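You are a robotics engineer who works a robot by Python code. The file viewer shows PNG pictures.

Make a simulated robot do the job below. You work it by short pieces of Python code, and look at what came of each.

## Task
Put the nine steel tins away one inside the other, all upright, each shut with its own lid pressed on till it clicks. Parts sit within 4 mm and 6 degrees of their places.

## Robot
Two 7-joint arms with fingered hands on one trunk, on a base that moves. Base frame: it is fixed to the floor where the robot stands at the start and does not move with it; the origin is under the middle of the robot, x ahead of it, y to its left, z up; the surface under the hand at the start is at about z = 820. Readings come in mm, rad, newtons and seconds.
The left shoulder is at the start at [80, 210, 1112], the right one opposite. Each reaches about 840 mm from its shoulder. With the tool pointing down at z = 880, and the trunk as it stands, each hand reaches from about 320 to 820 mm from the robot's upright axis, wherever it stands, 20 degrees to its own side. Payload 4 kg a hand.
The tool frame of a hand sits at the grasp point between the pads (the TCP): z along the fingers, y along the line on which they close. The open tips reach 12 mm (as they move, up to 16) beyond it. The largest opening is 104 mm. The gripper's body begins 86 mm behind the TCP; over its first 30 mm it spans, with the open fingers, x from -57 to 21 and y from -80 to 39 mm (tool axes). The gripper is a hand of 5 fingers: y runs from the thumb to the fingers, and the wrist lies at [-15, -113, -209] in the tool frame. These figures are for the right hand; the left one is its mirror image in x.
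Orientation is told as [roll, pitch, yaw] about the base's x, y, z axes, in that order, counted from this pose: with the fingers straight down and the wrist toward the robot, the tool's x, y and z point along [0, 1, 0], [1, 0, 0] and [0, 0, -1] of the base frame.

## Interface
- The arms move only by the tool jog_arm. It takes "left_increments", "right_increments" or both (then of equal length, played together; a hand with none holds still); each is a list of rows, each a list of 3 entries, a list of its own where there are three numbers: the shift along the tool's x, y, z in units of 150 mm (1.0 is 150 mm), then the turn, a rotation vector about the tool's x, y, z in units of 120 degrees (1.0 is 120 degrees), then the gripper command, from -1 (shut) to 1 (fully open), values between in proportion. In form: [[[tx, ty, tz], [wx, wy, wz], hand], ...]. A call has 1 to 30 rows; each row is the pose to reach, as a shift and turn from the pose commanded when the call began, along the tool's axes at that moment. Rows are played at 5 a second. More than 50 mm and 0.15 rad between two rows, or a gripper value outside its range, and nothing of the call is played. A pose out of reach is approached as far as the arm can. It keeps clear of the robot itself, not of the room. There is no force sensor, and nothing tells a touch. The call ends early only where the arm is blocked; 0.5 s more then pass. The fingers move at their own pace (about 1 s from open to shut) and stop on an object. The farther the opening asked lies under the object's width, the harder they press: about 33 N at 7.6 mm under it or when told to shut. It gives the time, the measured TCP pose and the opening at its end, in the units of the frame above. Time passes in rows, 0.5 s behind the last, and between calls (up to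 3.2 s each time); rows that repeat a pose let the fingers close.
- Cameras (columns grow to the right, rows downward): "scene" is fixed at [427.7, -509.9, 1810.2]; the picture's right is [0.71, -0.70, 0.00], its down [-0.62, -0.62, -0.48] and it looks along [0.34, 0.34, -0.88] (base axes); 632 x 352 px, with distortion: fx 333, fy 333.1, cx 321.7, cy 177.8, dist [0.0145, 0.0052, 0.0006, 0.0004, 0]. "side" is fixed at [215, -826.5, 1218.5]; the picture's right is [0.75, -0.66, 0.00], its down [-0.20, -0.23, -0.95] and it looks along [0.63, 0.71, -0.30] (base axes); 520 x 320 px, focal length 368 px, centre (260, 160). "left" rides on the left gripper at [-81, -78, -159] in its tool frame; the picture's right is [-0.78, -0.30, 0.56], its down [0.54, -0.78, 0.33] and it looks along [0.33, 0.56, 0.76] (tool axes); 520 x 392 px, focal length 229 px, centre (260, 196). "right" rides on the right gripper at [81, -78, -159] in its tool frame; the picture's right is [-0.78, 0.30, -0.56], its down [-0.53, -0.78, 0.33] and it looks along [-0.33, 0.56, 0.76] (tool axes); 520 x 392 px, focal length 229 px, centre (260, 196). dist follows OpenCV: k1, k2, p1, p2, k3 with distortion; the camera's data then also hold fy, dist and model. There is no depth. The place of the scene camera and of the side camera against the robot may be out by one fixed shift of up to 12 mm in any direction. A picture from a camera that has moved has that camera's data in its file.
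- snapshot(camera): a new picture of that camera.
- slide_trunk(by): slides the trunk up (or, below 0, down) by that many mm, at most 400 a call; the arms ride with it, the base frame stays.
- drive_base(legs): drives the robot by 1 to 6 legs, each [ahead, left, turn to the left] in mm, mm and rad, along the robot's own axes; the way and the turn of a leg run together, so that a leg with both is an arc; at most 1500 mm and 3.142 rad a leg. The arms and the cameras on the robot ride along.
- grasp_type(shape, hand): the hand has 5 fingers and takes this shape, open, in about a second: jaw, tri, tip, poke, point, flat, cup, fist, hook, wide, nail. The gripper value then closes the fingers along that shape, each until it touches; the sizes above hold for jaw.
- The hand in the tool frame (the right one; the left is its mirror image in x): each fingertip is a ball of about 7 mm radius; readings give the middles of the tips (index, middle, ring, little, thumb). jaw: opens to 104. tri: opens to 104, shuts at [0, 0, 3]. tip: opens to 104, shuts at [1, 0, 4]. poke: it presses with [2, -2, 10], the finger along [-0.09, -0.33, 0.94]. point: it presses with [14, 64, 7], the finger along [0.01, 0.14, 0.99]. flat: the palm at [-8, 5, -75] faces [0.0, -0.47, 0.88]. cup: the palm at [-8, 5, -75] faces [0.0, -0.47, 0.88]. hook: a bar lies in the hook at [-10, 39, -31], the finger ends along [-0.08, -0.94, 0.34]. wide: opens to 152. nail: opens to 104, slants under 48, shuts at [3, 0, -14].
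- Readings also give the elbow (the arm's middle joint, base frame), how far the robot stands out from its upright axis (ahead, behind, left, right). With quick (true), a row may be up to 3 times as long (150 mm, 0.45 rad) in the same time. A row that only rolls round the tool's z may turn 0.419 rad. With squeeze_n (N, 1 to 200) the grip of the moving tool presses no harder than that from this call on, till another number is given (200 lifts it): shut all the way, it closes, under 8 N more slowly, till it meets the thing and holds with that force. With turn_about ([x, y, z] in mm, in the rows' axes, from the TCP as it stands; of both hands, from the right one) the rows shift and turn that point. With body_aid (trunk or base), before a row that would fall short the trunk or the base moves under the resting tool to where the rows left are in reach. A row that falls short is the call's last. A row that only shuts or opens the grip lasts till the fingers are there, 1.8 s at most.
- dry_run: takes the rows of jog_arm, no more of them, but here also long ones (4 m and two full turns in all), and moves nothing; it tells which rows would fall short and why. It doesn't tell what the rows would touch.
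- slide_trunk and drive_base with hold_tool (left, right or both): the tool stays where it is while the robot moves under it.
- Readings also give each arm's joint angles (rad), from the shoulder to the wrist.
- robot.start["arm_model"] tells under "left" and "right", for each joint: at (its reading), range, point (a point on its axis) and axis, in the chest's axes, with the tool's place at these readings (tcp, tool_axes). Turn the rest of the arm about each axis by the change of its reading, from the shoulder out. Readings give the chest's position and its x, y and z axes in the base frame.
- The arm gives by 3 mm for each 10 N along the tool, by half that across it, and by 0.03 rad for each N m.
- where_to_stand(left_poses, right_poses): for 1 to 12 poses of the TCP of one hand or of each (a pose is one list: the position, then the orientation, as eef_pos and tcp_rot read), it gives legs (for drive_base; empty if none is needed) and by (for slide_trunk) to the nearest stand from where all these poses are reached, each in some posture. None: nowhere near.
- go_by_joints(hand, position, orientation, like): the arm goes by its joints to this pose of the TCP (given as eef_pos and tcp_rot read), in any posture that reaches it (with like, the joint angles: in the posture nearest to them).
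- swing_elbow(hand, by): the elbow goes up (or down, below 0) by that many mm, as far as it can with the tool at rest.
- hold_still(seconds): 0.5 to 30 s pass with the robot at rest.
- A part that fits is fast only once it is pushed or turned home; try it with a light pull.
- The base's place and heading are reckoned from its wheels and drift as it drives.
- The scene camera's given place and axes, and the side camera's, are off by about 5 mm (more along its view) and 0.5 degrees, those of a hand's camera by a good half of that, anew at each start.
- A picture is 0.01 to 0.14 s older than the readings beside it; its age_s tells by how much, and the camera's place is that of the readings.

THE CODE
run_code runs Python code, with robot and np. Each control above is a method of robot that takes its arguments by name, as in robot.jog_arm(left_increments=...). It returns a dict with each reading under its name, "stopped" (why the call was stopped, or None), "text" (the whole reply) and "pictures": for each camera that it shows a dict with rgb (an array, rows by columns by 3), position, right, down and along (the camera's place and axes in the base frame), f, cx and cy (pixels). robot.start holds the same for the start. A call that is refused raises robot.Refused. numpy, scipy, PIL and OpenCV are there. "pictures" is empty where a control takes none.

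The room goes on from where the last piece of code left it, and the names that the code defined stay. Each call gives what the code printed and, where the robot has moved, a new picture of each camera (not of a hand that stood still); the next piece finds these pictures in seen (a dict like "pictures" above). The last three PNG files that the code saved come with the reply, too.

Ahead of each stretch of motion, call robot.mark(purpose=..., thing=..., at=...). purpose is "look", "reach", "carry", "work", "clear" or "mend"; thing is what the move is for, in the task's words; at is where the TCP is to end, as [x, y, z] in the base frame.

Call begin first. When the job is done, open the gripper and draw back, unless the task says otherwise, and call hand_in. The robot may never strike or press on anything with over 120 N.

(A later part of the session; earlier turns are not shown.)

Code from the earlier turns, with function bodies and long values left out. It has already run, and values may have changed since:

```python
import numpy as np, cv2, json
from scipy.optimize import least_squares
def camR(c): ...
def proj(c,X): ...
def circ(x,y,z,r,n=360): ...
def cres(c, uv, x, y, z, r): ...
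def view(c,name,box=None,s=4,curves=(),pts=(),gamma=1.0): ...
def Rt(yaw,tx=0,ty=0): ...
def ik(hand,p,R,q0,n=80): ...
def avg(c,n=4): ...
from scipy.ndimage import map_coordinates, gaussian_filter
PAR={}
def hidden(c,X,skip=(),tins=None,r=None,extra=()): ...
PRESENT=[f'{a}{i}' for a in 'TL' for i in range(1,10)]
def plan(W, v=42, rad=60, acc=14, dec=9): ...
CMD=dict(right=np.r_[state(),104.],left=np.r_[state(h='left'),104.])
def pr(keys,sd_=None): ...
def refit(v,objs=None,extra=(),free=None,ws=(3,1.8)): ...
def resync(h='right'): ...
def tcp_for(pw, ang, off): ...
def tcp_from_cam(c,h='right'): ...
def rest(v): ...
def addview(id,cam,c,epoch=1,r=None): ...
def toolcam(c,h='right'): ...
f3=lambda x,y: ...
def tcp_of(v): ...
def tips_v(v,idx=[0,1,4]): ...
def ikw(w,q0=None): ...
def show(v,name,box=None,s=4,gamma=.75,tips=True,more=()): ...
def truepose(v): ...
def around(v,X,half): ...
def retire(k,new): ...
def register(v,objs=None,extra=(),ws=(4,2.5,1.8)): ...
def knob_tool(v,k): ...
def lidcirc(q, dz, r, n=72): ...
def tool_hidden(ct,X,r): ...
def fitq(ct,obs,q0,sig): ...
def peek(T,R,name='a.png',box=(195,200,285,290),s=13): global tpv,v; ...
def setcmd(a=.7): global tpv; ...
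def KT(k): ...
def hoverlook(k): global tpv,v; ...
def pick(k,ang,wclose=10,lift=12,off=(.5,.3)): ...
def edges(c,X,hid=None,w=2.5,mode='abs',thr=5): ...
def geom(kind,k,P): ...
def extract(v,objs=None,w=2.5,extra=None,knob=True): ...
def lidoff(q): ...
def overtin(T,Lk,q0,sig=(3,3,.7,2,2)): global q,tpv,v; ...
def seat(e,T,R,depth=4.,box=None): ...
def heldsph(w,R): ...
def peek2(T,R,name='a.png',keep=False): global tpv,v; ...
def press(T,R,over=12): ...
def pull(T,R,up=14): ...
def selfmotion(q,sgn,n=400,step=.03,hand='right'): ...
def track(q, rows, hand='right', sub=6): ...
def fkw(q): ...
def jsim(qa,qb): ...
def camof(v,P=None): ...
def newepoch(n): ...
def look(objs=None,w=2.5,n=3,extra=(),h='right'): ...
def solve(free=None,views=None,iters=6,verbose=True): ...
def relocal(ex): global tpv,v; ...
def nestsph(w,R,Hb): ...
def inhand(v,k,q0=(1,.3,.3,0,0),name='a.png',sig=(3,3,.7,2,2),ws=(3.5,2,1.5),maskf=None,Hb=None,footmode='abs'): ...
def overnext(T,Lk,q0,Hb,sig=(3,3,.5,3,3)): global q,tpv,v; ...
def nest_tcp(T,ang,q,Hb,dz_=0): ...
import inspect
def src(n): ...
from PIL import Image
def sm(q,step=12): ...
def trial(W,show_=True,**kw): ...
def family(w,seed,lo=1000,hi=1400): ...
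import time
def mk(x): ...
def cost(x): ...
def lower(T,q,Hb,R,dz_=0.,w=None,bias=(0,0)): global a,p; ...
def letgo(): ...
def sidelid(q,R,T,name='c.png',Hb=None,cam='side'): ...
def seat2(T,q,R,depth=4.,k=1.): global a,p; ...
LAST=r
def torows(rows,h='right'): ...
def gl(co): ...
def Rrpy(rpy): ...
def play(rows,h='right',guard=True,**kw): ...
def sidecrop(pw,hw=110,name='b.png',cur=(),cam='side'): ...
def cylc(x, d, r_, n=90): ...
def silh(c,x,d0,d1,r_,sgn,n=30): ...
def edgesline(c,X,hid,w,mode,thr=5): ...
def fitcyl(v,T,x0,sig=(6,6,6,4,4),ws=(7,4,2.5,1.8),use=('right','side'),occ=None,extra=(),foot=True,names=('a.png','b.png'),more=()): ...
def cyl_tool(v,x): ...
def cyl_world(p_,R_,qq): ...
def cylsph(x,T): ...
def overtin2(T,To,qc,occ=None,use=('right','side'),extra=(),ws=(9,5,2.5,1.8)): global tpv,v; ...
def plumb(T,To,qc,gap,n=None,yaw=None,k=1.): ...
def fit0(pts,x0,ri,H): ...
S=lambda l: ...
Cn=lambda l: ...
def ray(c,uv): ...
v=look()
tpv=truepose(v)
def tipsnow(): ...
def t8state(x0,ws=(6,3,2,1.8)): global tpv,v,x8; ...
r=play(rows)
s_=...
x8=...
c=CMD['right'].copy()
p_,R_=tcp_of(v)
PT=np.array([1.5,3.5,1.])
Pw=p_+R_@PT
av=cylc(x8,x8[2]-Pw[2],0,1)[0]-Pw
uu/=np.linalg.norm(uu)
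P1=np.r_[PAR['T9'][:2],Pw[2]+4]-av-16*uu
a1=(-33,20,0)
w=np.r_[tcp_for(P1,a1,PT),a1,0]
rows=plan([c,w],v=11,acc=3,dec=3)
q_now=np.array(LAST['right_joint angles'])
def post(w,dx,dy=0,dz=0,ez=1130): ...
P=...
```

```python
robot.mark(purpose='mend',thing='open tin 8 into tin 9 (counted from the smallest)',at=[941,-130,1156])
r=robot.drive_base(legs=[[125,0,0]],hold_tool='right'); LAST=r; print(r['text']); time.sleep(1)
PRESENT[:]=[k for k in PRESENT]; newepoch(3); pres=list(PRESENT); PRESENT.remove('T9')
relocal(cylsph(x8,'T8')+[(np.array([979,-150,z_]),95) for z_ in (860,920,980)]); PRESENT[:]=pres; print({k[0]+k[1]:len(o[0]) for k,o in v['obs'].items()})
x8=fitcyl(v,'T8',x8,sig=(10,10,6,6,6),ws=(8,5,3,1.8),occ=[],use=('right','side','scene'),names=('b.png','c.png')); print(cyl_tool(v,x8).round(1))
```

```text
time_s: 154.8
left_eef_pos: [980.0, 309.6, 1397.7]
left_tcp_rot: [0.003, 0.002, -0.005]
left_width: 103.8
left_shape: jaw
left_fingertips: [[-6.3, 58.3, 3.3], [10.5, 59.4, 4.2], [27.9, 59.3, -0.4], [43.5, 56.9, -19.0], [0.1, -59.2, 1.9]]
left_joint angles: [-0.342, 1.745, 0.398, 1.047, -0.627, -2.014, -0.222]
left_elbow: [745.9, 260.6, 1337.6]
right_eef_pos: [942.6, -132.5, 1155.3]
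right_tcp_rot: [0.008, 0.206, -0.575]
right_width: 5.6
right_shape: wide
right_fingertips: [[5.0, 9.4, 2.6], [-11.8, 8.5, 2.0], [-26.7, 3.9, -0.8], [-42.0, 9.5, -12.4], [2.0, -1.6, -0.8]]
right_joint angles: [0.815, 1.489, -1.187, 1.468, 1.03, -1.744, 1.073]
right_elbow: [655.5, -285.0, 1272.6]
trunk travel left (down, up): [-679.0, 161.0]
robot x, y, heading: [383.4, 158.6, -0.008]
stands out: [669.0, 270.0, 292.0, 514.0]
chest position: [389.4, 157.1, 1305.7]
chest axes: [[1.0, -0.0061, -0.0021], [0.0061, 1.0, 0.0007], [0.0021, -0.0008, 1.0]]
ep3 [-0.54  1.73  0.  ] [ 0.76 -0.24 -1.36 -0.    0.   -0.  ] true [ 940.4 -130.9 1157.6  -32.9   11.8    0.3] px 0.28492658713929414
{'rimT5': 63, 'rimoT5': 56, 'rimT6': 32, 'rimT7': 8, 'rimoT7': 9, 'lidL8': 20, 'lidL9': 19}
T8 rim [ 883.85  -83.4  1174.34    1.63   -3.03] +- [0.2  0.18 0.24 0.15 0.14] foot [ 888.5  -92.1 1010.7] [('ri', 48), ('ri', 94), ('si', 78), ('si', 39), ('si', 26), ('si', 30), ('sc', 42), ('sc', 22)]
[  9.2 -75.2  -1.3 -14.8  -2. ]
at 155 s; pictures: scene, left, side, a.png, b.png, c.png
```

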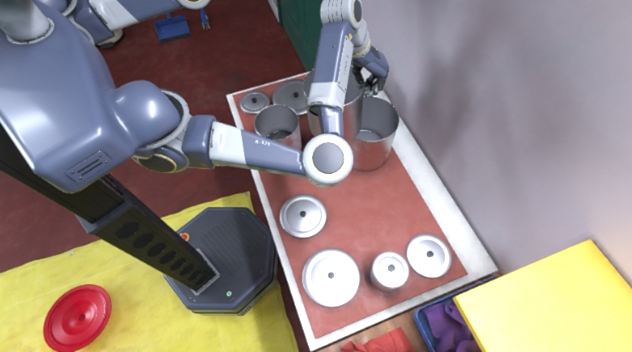

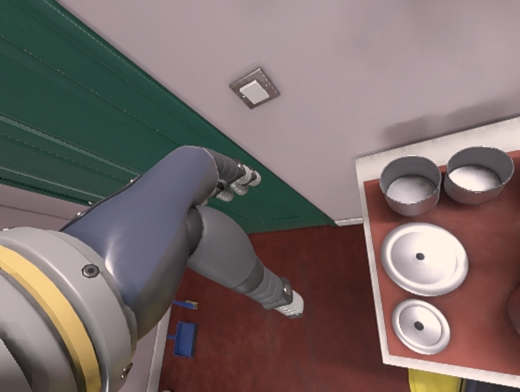

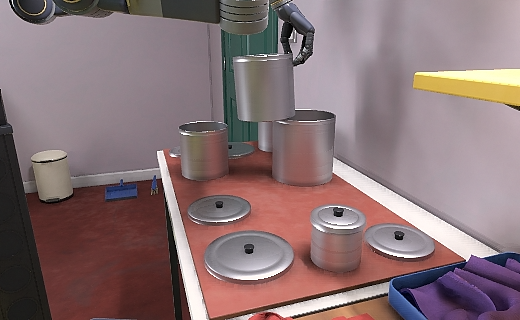

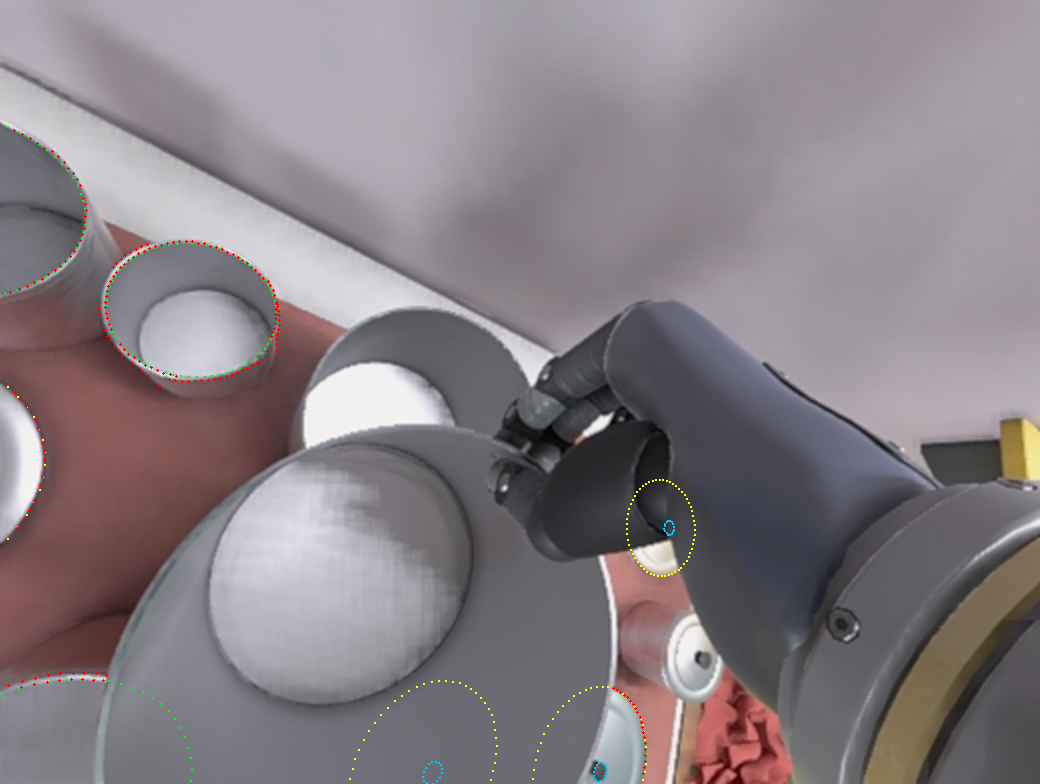

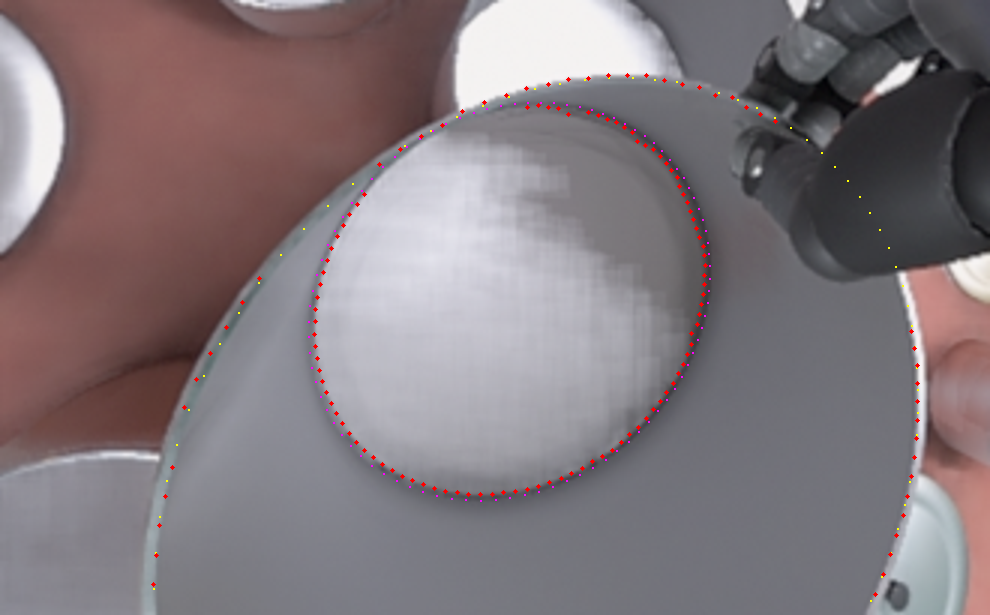

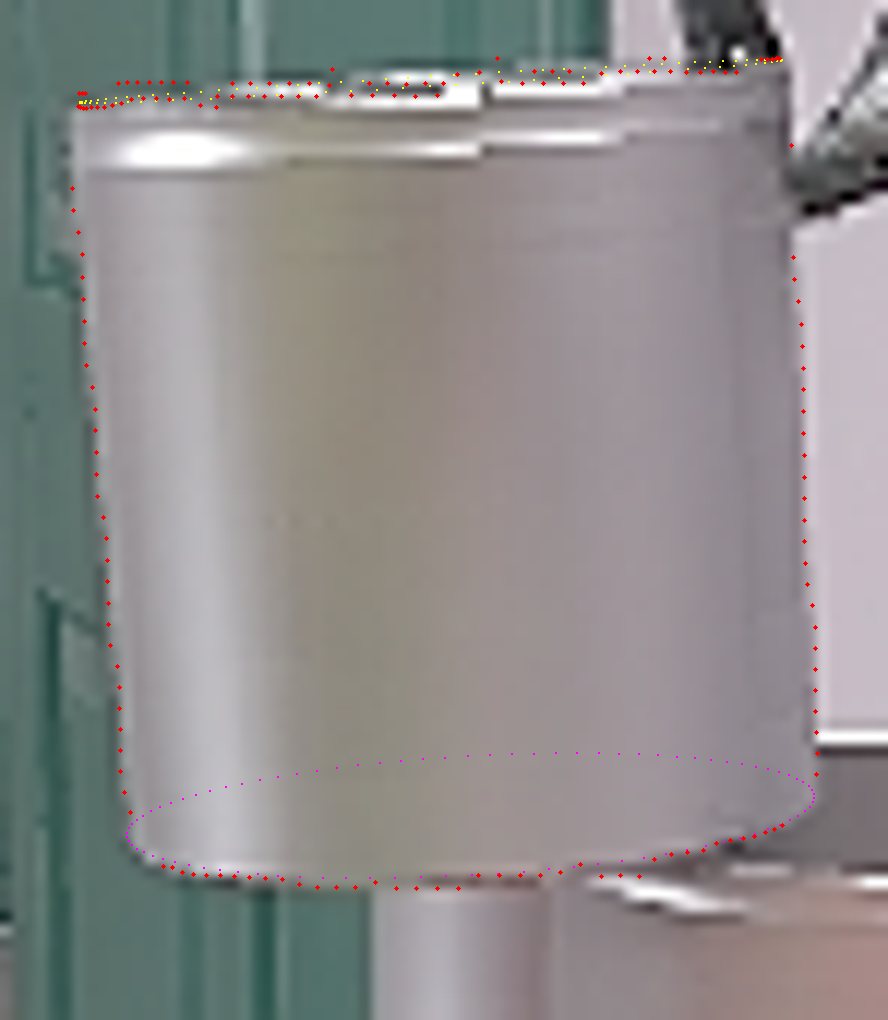

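```python
CMD['right'][:3]=tpv[:3]; c=CMD['right'].copy(); p_,R_=tcp_of(v); Pw=p_+R_@PT
av=cylc(x8,x8[2]-Pw[2],0,1)[0]-Pw; av[2]=0; uu=np.r_[PAR['T9'][:2]-x8[:2],0]; uu/=np.linalg.norm(uu)
a1=(-33,16,1.5); P1=np.r_[PAR['T9'][:2],Pw[2]+6]-av-14*uu; w=np.r_[tcp_for(P1,a1,PT),a1,0]; w1=np.r_[tcp_for(Pw+[0,0,6]+12*uu,a1,PT),a1,0]; print(w.round(1))
rows=plan([c,w1,w],v=14,rad=8,acc=4,dec=3)
robot.mark(purpose='mend',thing='open tin 8 into tin 9 (counted from the smallest)',at=w[:3].round().tolist())
r=play(rows); print(r['right_fingertips']); time.sleep(1)
def t8state(x0,ws=(10,6,3,2,1.8),To='T9',T='T8'):
    global v,tpv,x8
    v=look(); register(v,['T5','T6']); tpv=truepose(v); print('true',tpv.round(1),(tpv-CMD['right'][:6]).round(1))
    x8=fitcyl(v,T,x0,sig=(10,10,6,6,6),ws=ws,occ=[],use=('right','side','scene'),names=('a.png','b.png','c.png'),more=[circ(*geom('rim',To,PAR),70)])
    print('in tool',cyl_tool(v,x8).round(1),'foot-rim',(cylc(x8,PAR[T][2]-PAR['g'][0],0,1)[0]-PAR[To][:3]).round(1))
t8state(np.r_[PAR['T9'][:2]-14*uu[:2],1184,0,0])
```

```text
[1023.8 -189.1 1163.8  -33.    16.     1.5    0. ]
t 157.6 cmd [1023.8 -189.1 1163.8  -33.    16.     1.5    0. ] 
  meas-cmd [ 2.2  -1.73 -1.62  0.22 -0.41  0.57] w 5.5 elbow [691.9, -249.3, 1293.5] chest z 1305.7
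  q [0.654, 1.564, -1.148, 0.892, 1.059, -1.59, 0.73]
[[5.0, 9.4, 2.6], [-11.8, 8.5, 2.0], [-26.7, 3.9, -0.8], [-42.0, 9.5, -12.4], [2.0, -1.6, -0.8]]
true [1025.7 -188.4 1163.3  -32.5   15.7    2.1] [ 1.9  0.6 -0.5  0.5 -0.3  0.6]
T8 rim [ 969.22 -141.08 1181.48    0.9    -1.27] +- [0.2  0.17 0.22 0.15 0.14] foot [ 971.8 -144.7 1017.6] [('ri', 53), ('ri', 91), ('si', 86), ('si', 39), ('si', 26), ('si', 30), ('sc', 43), ('sc', 34)]
in tool [  9.8 -75.2   2.6 -17.1  -2.6] foot-rim [-7.3  5.8  5.4]
at 158 s; pictures: scene, right, side, a.png, b.png, c.png
```

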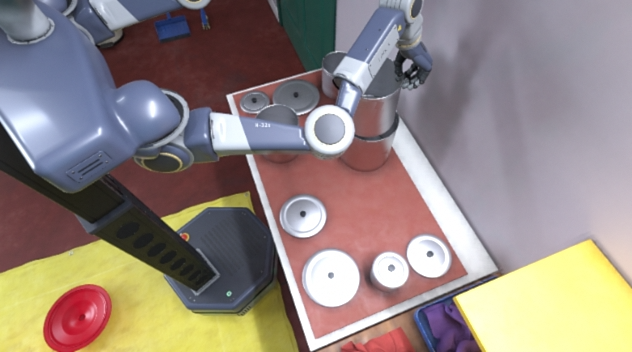

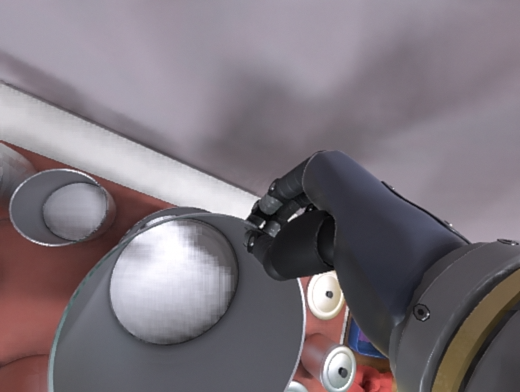

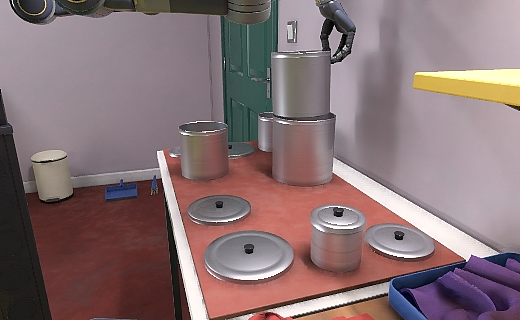

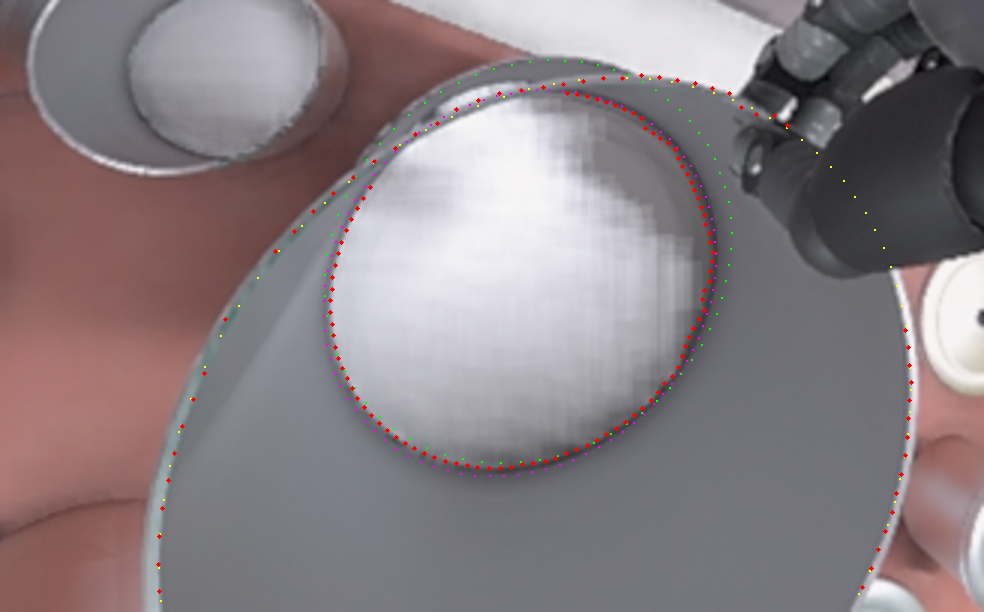

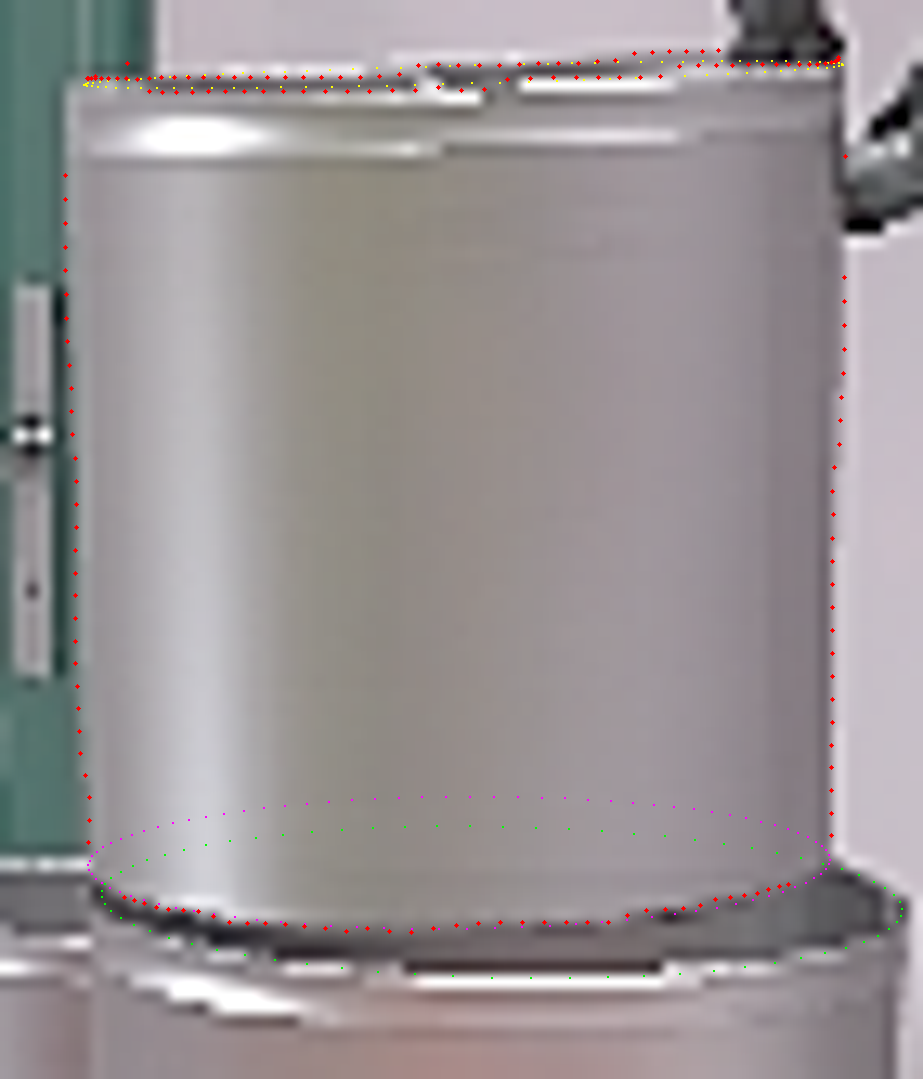

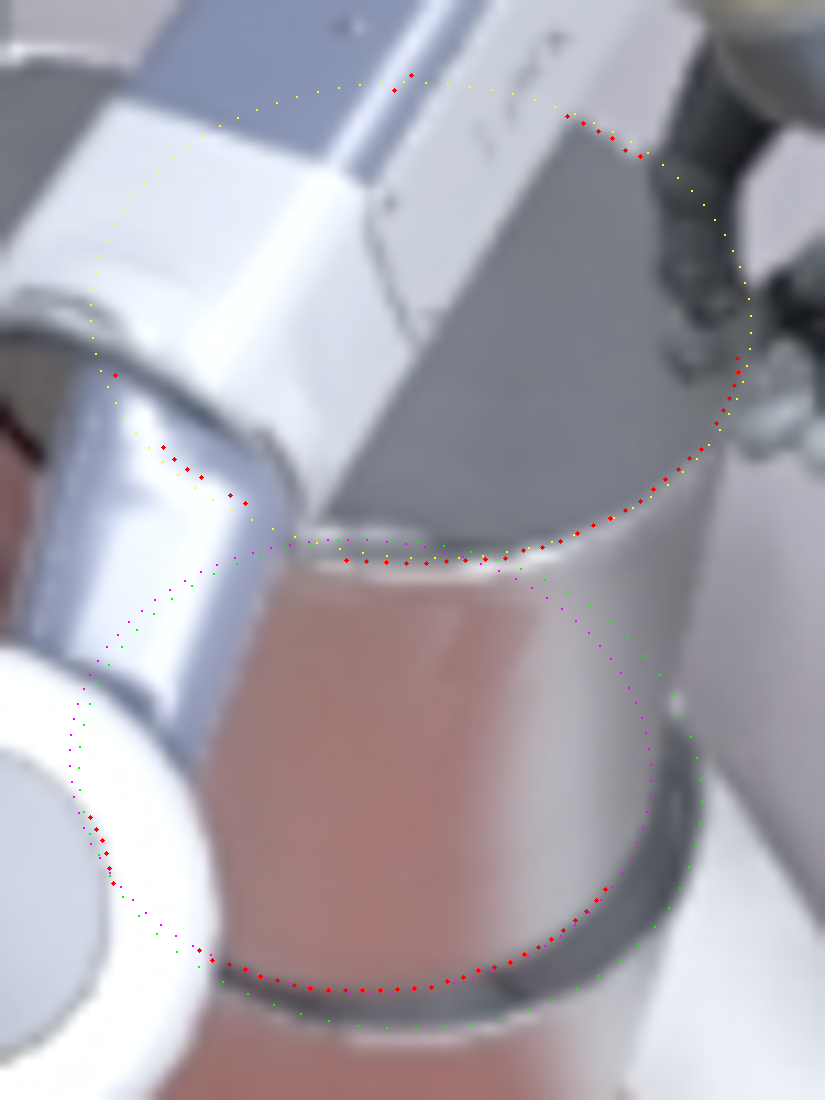

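```python
qc=cyl_tool(v,x8); setcmd(1.); c=CMD['right'].copy(); w=plumb('T8','T9',qc,3); w2=w.copy(); w2[2]=1029.5; w3=w.copy(); w3[2]-=12; print(w.round(1))
rows=np.r_[plan([c,w],v=6,acc=4,dec=4),plan([w,w3,w2],v=16,acc=4,dec=3)]; print(len(rows))
robot.mark(purpose='mend',thing='open tin 8 into tin 9 (counted from the smallest)',at=w2[:3].round().tolist())
r=play(rows); print(r['right_fingertips']); time.sleep(1)
v=look(); register(v,['T5','T6']); tpv=truepose(v); print('true',tpv.round(1),(tpv-CMD['right'][:6]).round(1))
x8=fitcyl(v,'T8',cyl_world(*tcp_of(v),qc),sig=(10,10,6,2,2),ws=(6,3,2,1.8),occ=[],use=('right','scene'),names=('a.png','c.png'),more=[circ(*geom('rim','T9',PAR),70)]); print(cyl_tool(v,x8).round(1))
sidecrop([1000,-165,1020],110,cur=[circ(*geom('rimo','T9',PAR),60)])
```

```text
[1035.2 -197.5 1159.1  -33.    17.4    2.1    0. ]
17
t 161.3 cmd [1035.2 -197.5 1029.5  -33.    17.4    2.1    0. ] 
  meas-cmd [ 0.75 -3.43 -0.7   0.14 -0.3   0.33] w 5.8 elbow [687.2, -243.2, 1228.5] chest z 1303.6
  q [0.644, 1.351, -1.237, 0.81, 0.99, -1.354, 0.705]
[[5.0, 9.4, 2.6], [-9.9, 10.4, 3.4], [-27.1, 5.4, 0.4], [-42.0, 9.5, -12.4], [2.0, -1.6, -0.8]]
true [1035.5 -197.1 1029.9  -32.8   17.     2.2] [ 0.3  0.3  0.4  0.2 -0.4  0.2]
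T8 rim [ 977.93 -151.52 1049.89    0.5     0.74] +- [0.2  0.17 0.31 0.17 0.16] foot [ 979.4 -149.4  886. ] [('ri', 50), ('ri', 84), ('sc', 49), ('sc', 10)]
[  7.5 -75.7   2.6 -17.   -1.3]
at 161 s; pictures: scene, right, side, a.png, c.png, b.png
```

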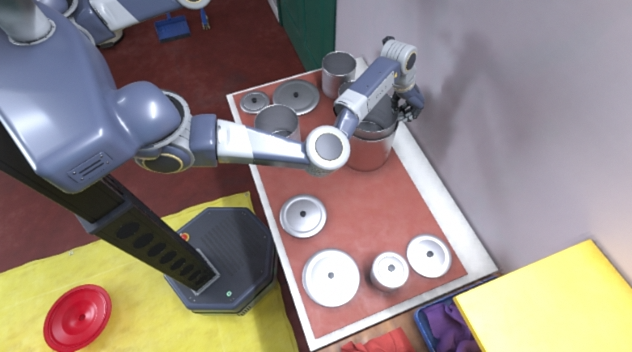

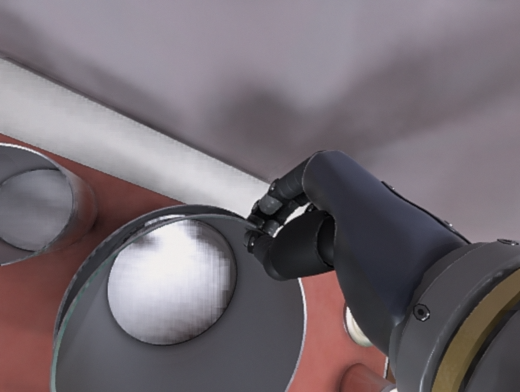

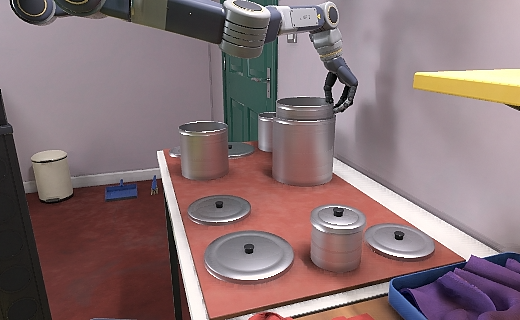

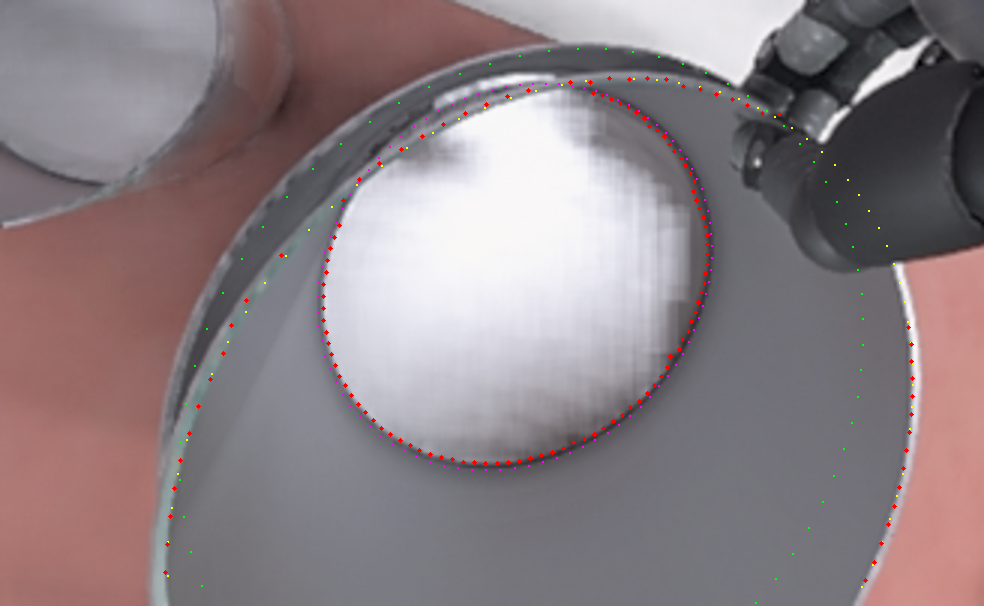

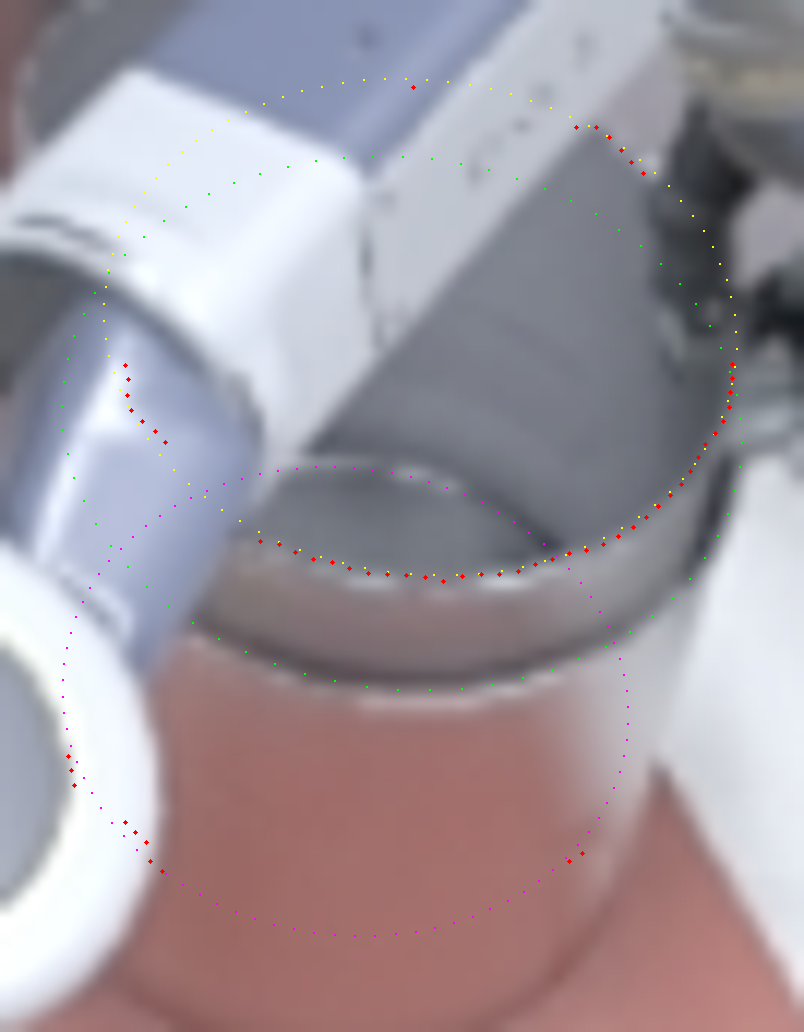

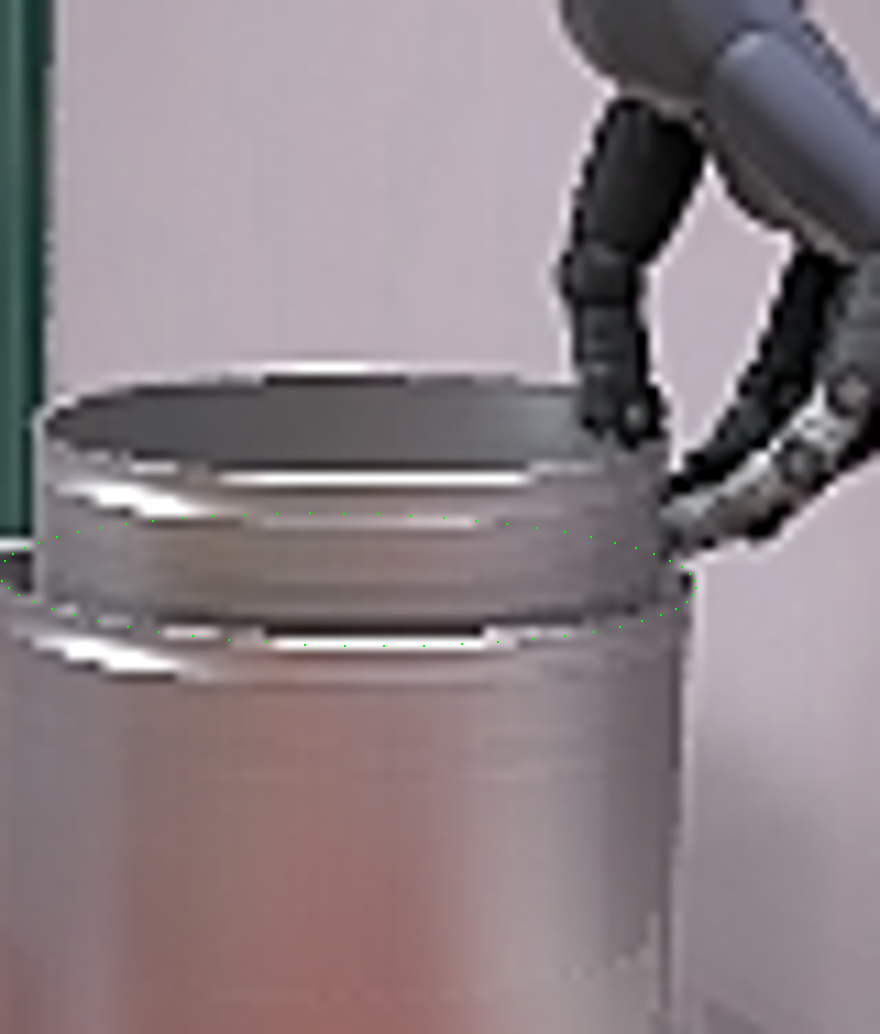

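```python
z_loaded=tpv.copy(); v_l=v
def rimz():
    cs=camof(dict(cam='side',c=avg('side',1))); g_=cs['rgb'].astype(float).mean(2); uv=proj(cs,np.array([[*(PAR['T9'][:2]+78*np.array([.75,.66])),z_] for z_ in np.arange(1075,985,-1.)]))
    pr_=np.array([g_[int(round(u_[1]-.5)),int(u_[0])-3:int(u_[0])+4].mean() for u_ in uv]); return 1075-int(np.argmax(pr_<120))
print('rim',rimz())
for sq in (8,5,3.5,2.5,1.7,1.):
    r=play(np.array([CMD['right']]*2),guard=False,squeeze_n=sq); z_=rimz(); print('squeeze',sq,'rim',z_,r['right_fingertips'])
    if z_<1035: break
time.sleep(1)
v=look(); register(v,['T5','T6']); tpv=truepose(v); print('true',tpv.round(2),(tpv-z_loaded).round(2)); show(v,'a.png',None,2); sidecrop([1000,-165,1020],110,cur=[circ(*geom('rimo','T9',PAR),60)])
```

```text
rim 1050
t 162.8 cmd [1035.2 -197.5 1029.5  -33.    17.4    2.1    0. ] 
  meas-cmd [ 0.55 -3.23 -0.7   0.24 -0.01  0.39] w 6.1 elbow [686.6, -241.7, 1231.9] chest z 1303.6
  q [0.642, 1.353, -1.236, 0.803, 0.995, -1.358, 0.702]
squeeze 8 rim 1047 [[5.6, 9.1, 2.4], [-10.7, 8.4, 3.3], [-27.9, 5.5, 0.4], [-41.7, 7.8, -12.0], [0.4, -4.7, 1.7]]
t 163.7 cmd [1035.2 -197.5 1029.5  -33.    17.4    2.1    0. ] 
  meas-cmd [ 1.85 -3.03  1.    0.18 -0.12  0.44] w 4.7 elbow [684.0, -243.6, 1230.7] chest z 1303.6
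  q [0.642, 1.354, -1.234, 0.801, 0.995, -1.358, 0.7]
squeeze 5 rim 1012 [[6.2, 8.1, 2.9], [-10.7, 8.4, 3.3], [-27.1, 4.7, 0.4], [-41.7, 7.8, -12.0], [-0.4, -3.9, 1.1]]
true [1035.91 -197.38 1032.03  -32.75   17.41    2.4 ] [ 0.4  -0.23  2.12  0.01  0.39  0.18]
at 164 s; pictures: scene, side, a.png, b.png
```

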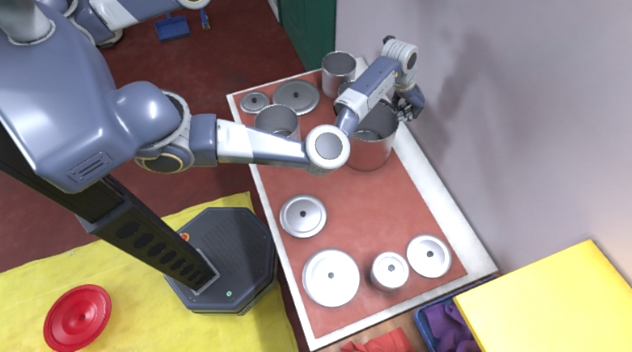

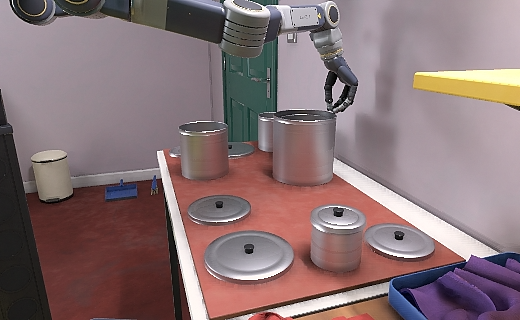

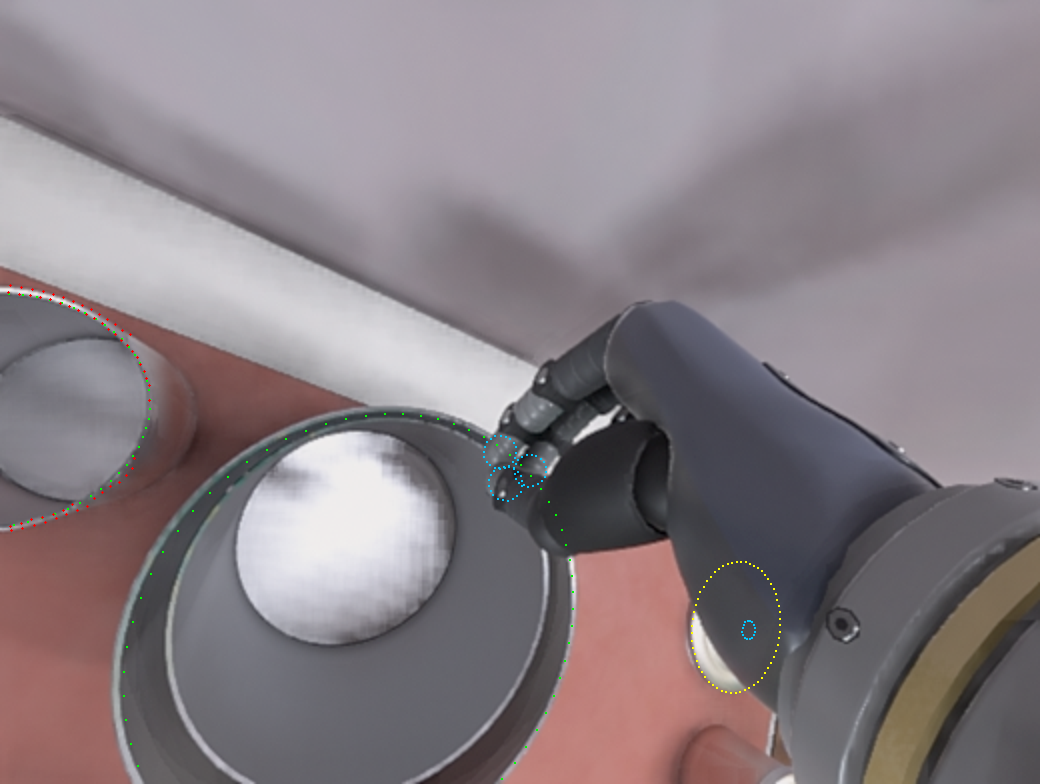

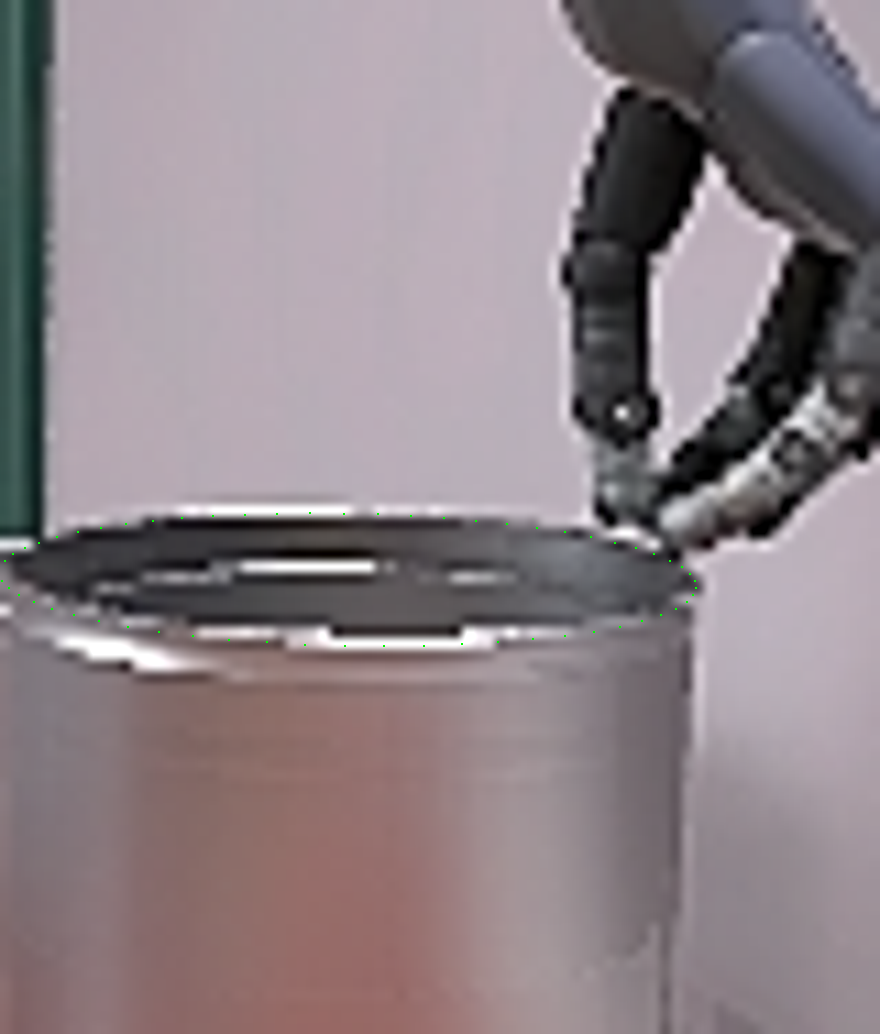

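```python
def fitrims(v,ks,x0s,use=('right','scene','side'),ws=(5,3,2,1.5),names=('a.png','b.png','c.png'),sigz=1.5,extra=()):
    # nested upright rims, outermost first; each rim is seen only through the mouths of the outer ones
    C={k:(camof(v) if k=='right' else camof(dict(cam=k,c=avg(k,4)))) for k in use}; out={}; OB={k:[] for k in C}
    for T,x0 in zip(ks,x0s):
        ri=PAR[T][3]; x=np.array(x0[:3],float); x0=x.copy()
        for w in ws:
            obs=[]
            for k,c in C.items():
                w_=w if k=='right' else max(1.2,w*.4); X=circ(*x,ri+1.25,140); hid=hidden(c,X,tins=[o for o in PRESENT if o not in ks and o not in NESTED],r=v['r'],extra=extra)
                for To,xo in out.items():
                    D=X-c['position']; Y=c['position']+D*((xo[2]-c['position'][2])/D[:,2])[:,None]; m_=np.linalg.norm(Y[:,:2]-xo[:2],axis=1)
                    hid|=m_>PAR[To][3]-(3 if k=='right' else 6)
                e=ridge(c,X,hid,w_)
                if len(e)>=6: obs.append((k,e))
            def res(x):
                o=[(x-x0)/[6,6,sigz]]
                for k,uv in obs: o.append(cres(C[k],uv,*x,ri+1.25)/(.5 if k=='right' else .45)*min(1,np.sqrt(14/len(uv))))
                return np.concatenate(o)
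            so=least_squares(res,x+1e-3,loss='soft_l1',f_scale=.7); x=so.x
        out[T]=x; print(T,x.round(2),'+-',np.sqrt(np.diag(np.linalg.inv(so.jac.T@so.jac))).round(2),[(k,len(e)) for k,e in obs])
        for k,e in obs: OB[k].append(e)
    x=out[ks[0]]; ri=PAR[ks[0]][3]
    for (k,c),nm in zip(C.items(),names):
        pp=proj(c,np.r_[circ(*x,ri+12),circ(x[0],x[1],x[2]-30,ri+12)]); box=np.r_[pp.min(0),np.minimum(pp.max(0),c['rgb'].shape[1::-1])].astype(int).clip(0); s=max(1,int(1100/max(box[2]-box[0],box[3]-box[1])))
        im=view(c,None,box,s,[(circ(*out[T],PAR[T][3]+1.25,60),2) for T in ks],gamma=.7)
        for e in OB[k]:
            for a_ in (e-box[:2])*s-.5: cv2.circle(im,(int(round(a_[0])),int(round(a_[1]))),2,(255,0,0),-1)
        Image.fromarray(im).save(nm)
    return out
def ridge(c,X,hid,w,thr=5):
    img=c['rgb'].astype(float).mean(2); p=proj(c,X); t=np.roll(p,-1,0)-np.roll(p,1,0); t/=np.linalg.norm(t,axis=1)[:,None]; n=np.c_[t[:,1],-t[:,0]]
    dep=(X-c['position'])@camR(c)[2]; ok=(~hid)&(dep>20)&(p[:,0]>6)&(p[:,0]<img.shape[1]-6)&(p[:,1]>6)&(p[:,1]<img.shape[0]-6); out=[]
    for i in np.where(ok)[0]:
        h=max(1.5,2.5*c['f']/dep[i]*.5+1.); s=np.arange(-w-h,w+h+.01,.1); m=int(round(h*10))
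        Q=p[i]+s[:,None,None]*n[i]+np.array([-.8,0,.8])[None,:,None]*t[i]-.5; pr_=map_coordinates(img,[Q[...,1],Q[...,0]],order=1,mode='nearest').mean(1)
        pr_=np.convolve(pr_,np.ones(7)/7,'same'); g_=pr_[m:-m]-np.maximum(pr_[:-2*m],pr_[2*m:]); ss=s[m:-m]; g_[:4]=g_[-4:]=0
        j=(g_*np.exp(-.5*(ss/w)**2)).argmax()
        if g_[j]<thr or j<5 or j>len(g_)-6: continue
        lo,hi=max(0,j-8),min(len(g_),j+9); ww=np.maximum(g_[lo:hi]-.5*g_[j],0); out.append(p[i]+n[i]*(ww@ss[lo:hi])/ww.sum())
    return np.array(out).reshape(-1,2)
NESTED=['T9','T8']
F=fitrims(v,['T9','T8'],[PAR['T9'],[979,-150.5,995.4]]); print(F['T8']-F['T9'])
```

```text
T9 [ 980.28 -150.02 1012.93] +- [0.21 0.13 0.25] [('right', 62), ('scene', 10), ('side', 80)]
T8 [ 984.58 -151.84  996.69] +- [0.2  0.13 0.27] [('right', 79), ('scene', 16), ('side', 36)]
[  4.3   -1.82 -16.24]
at 164 s; pictures: a.png, b.png, c.png
```

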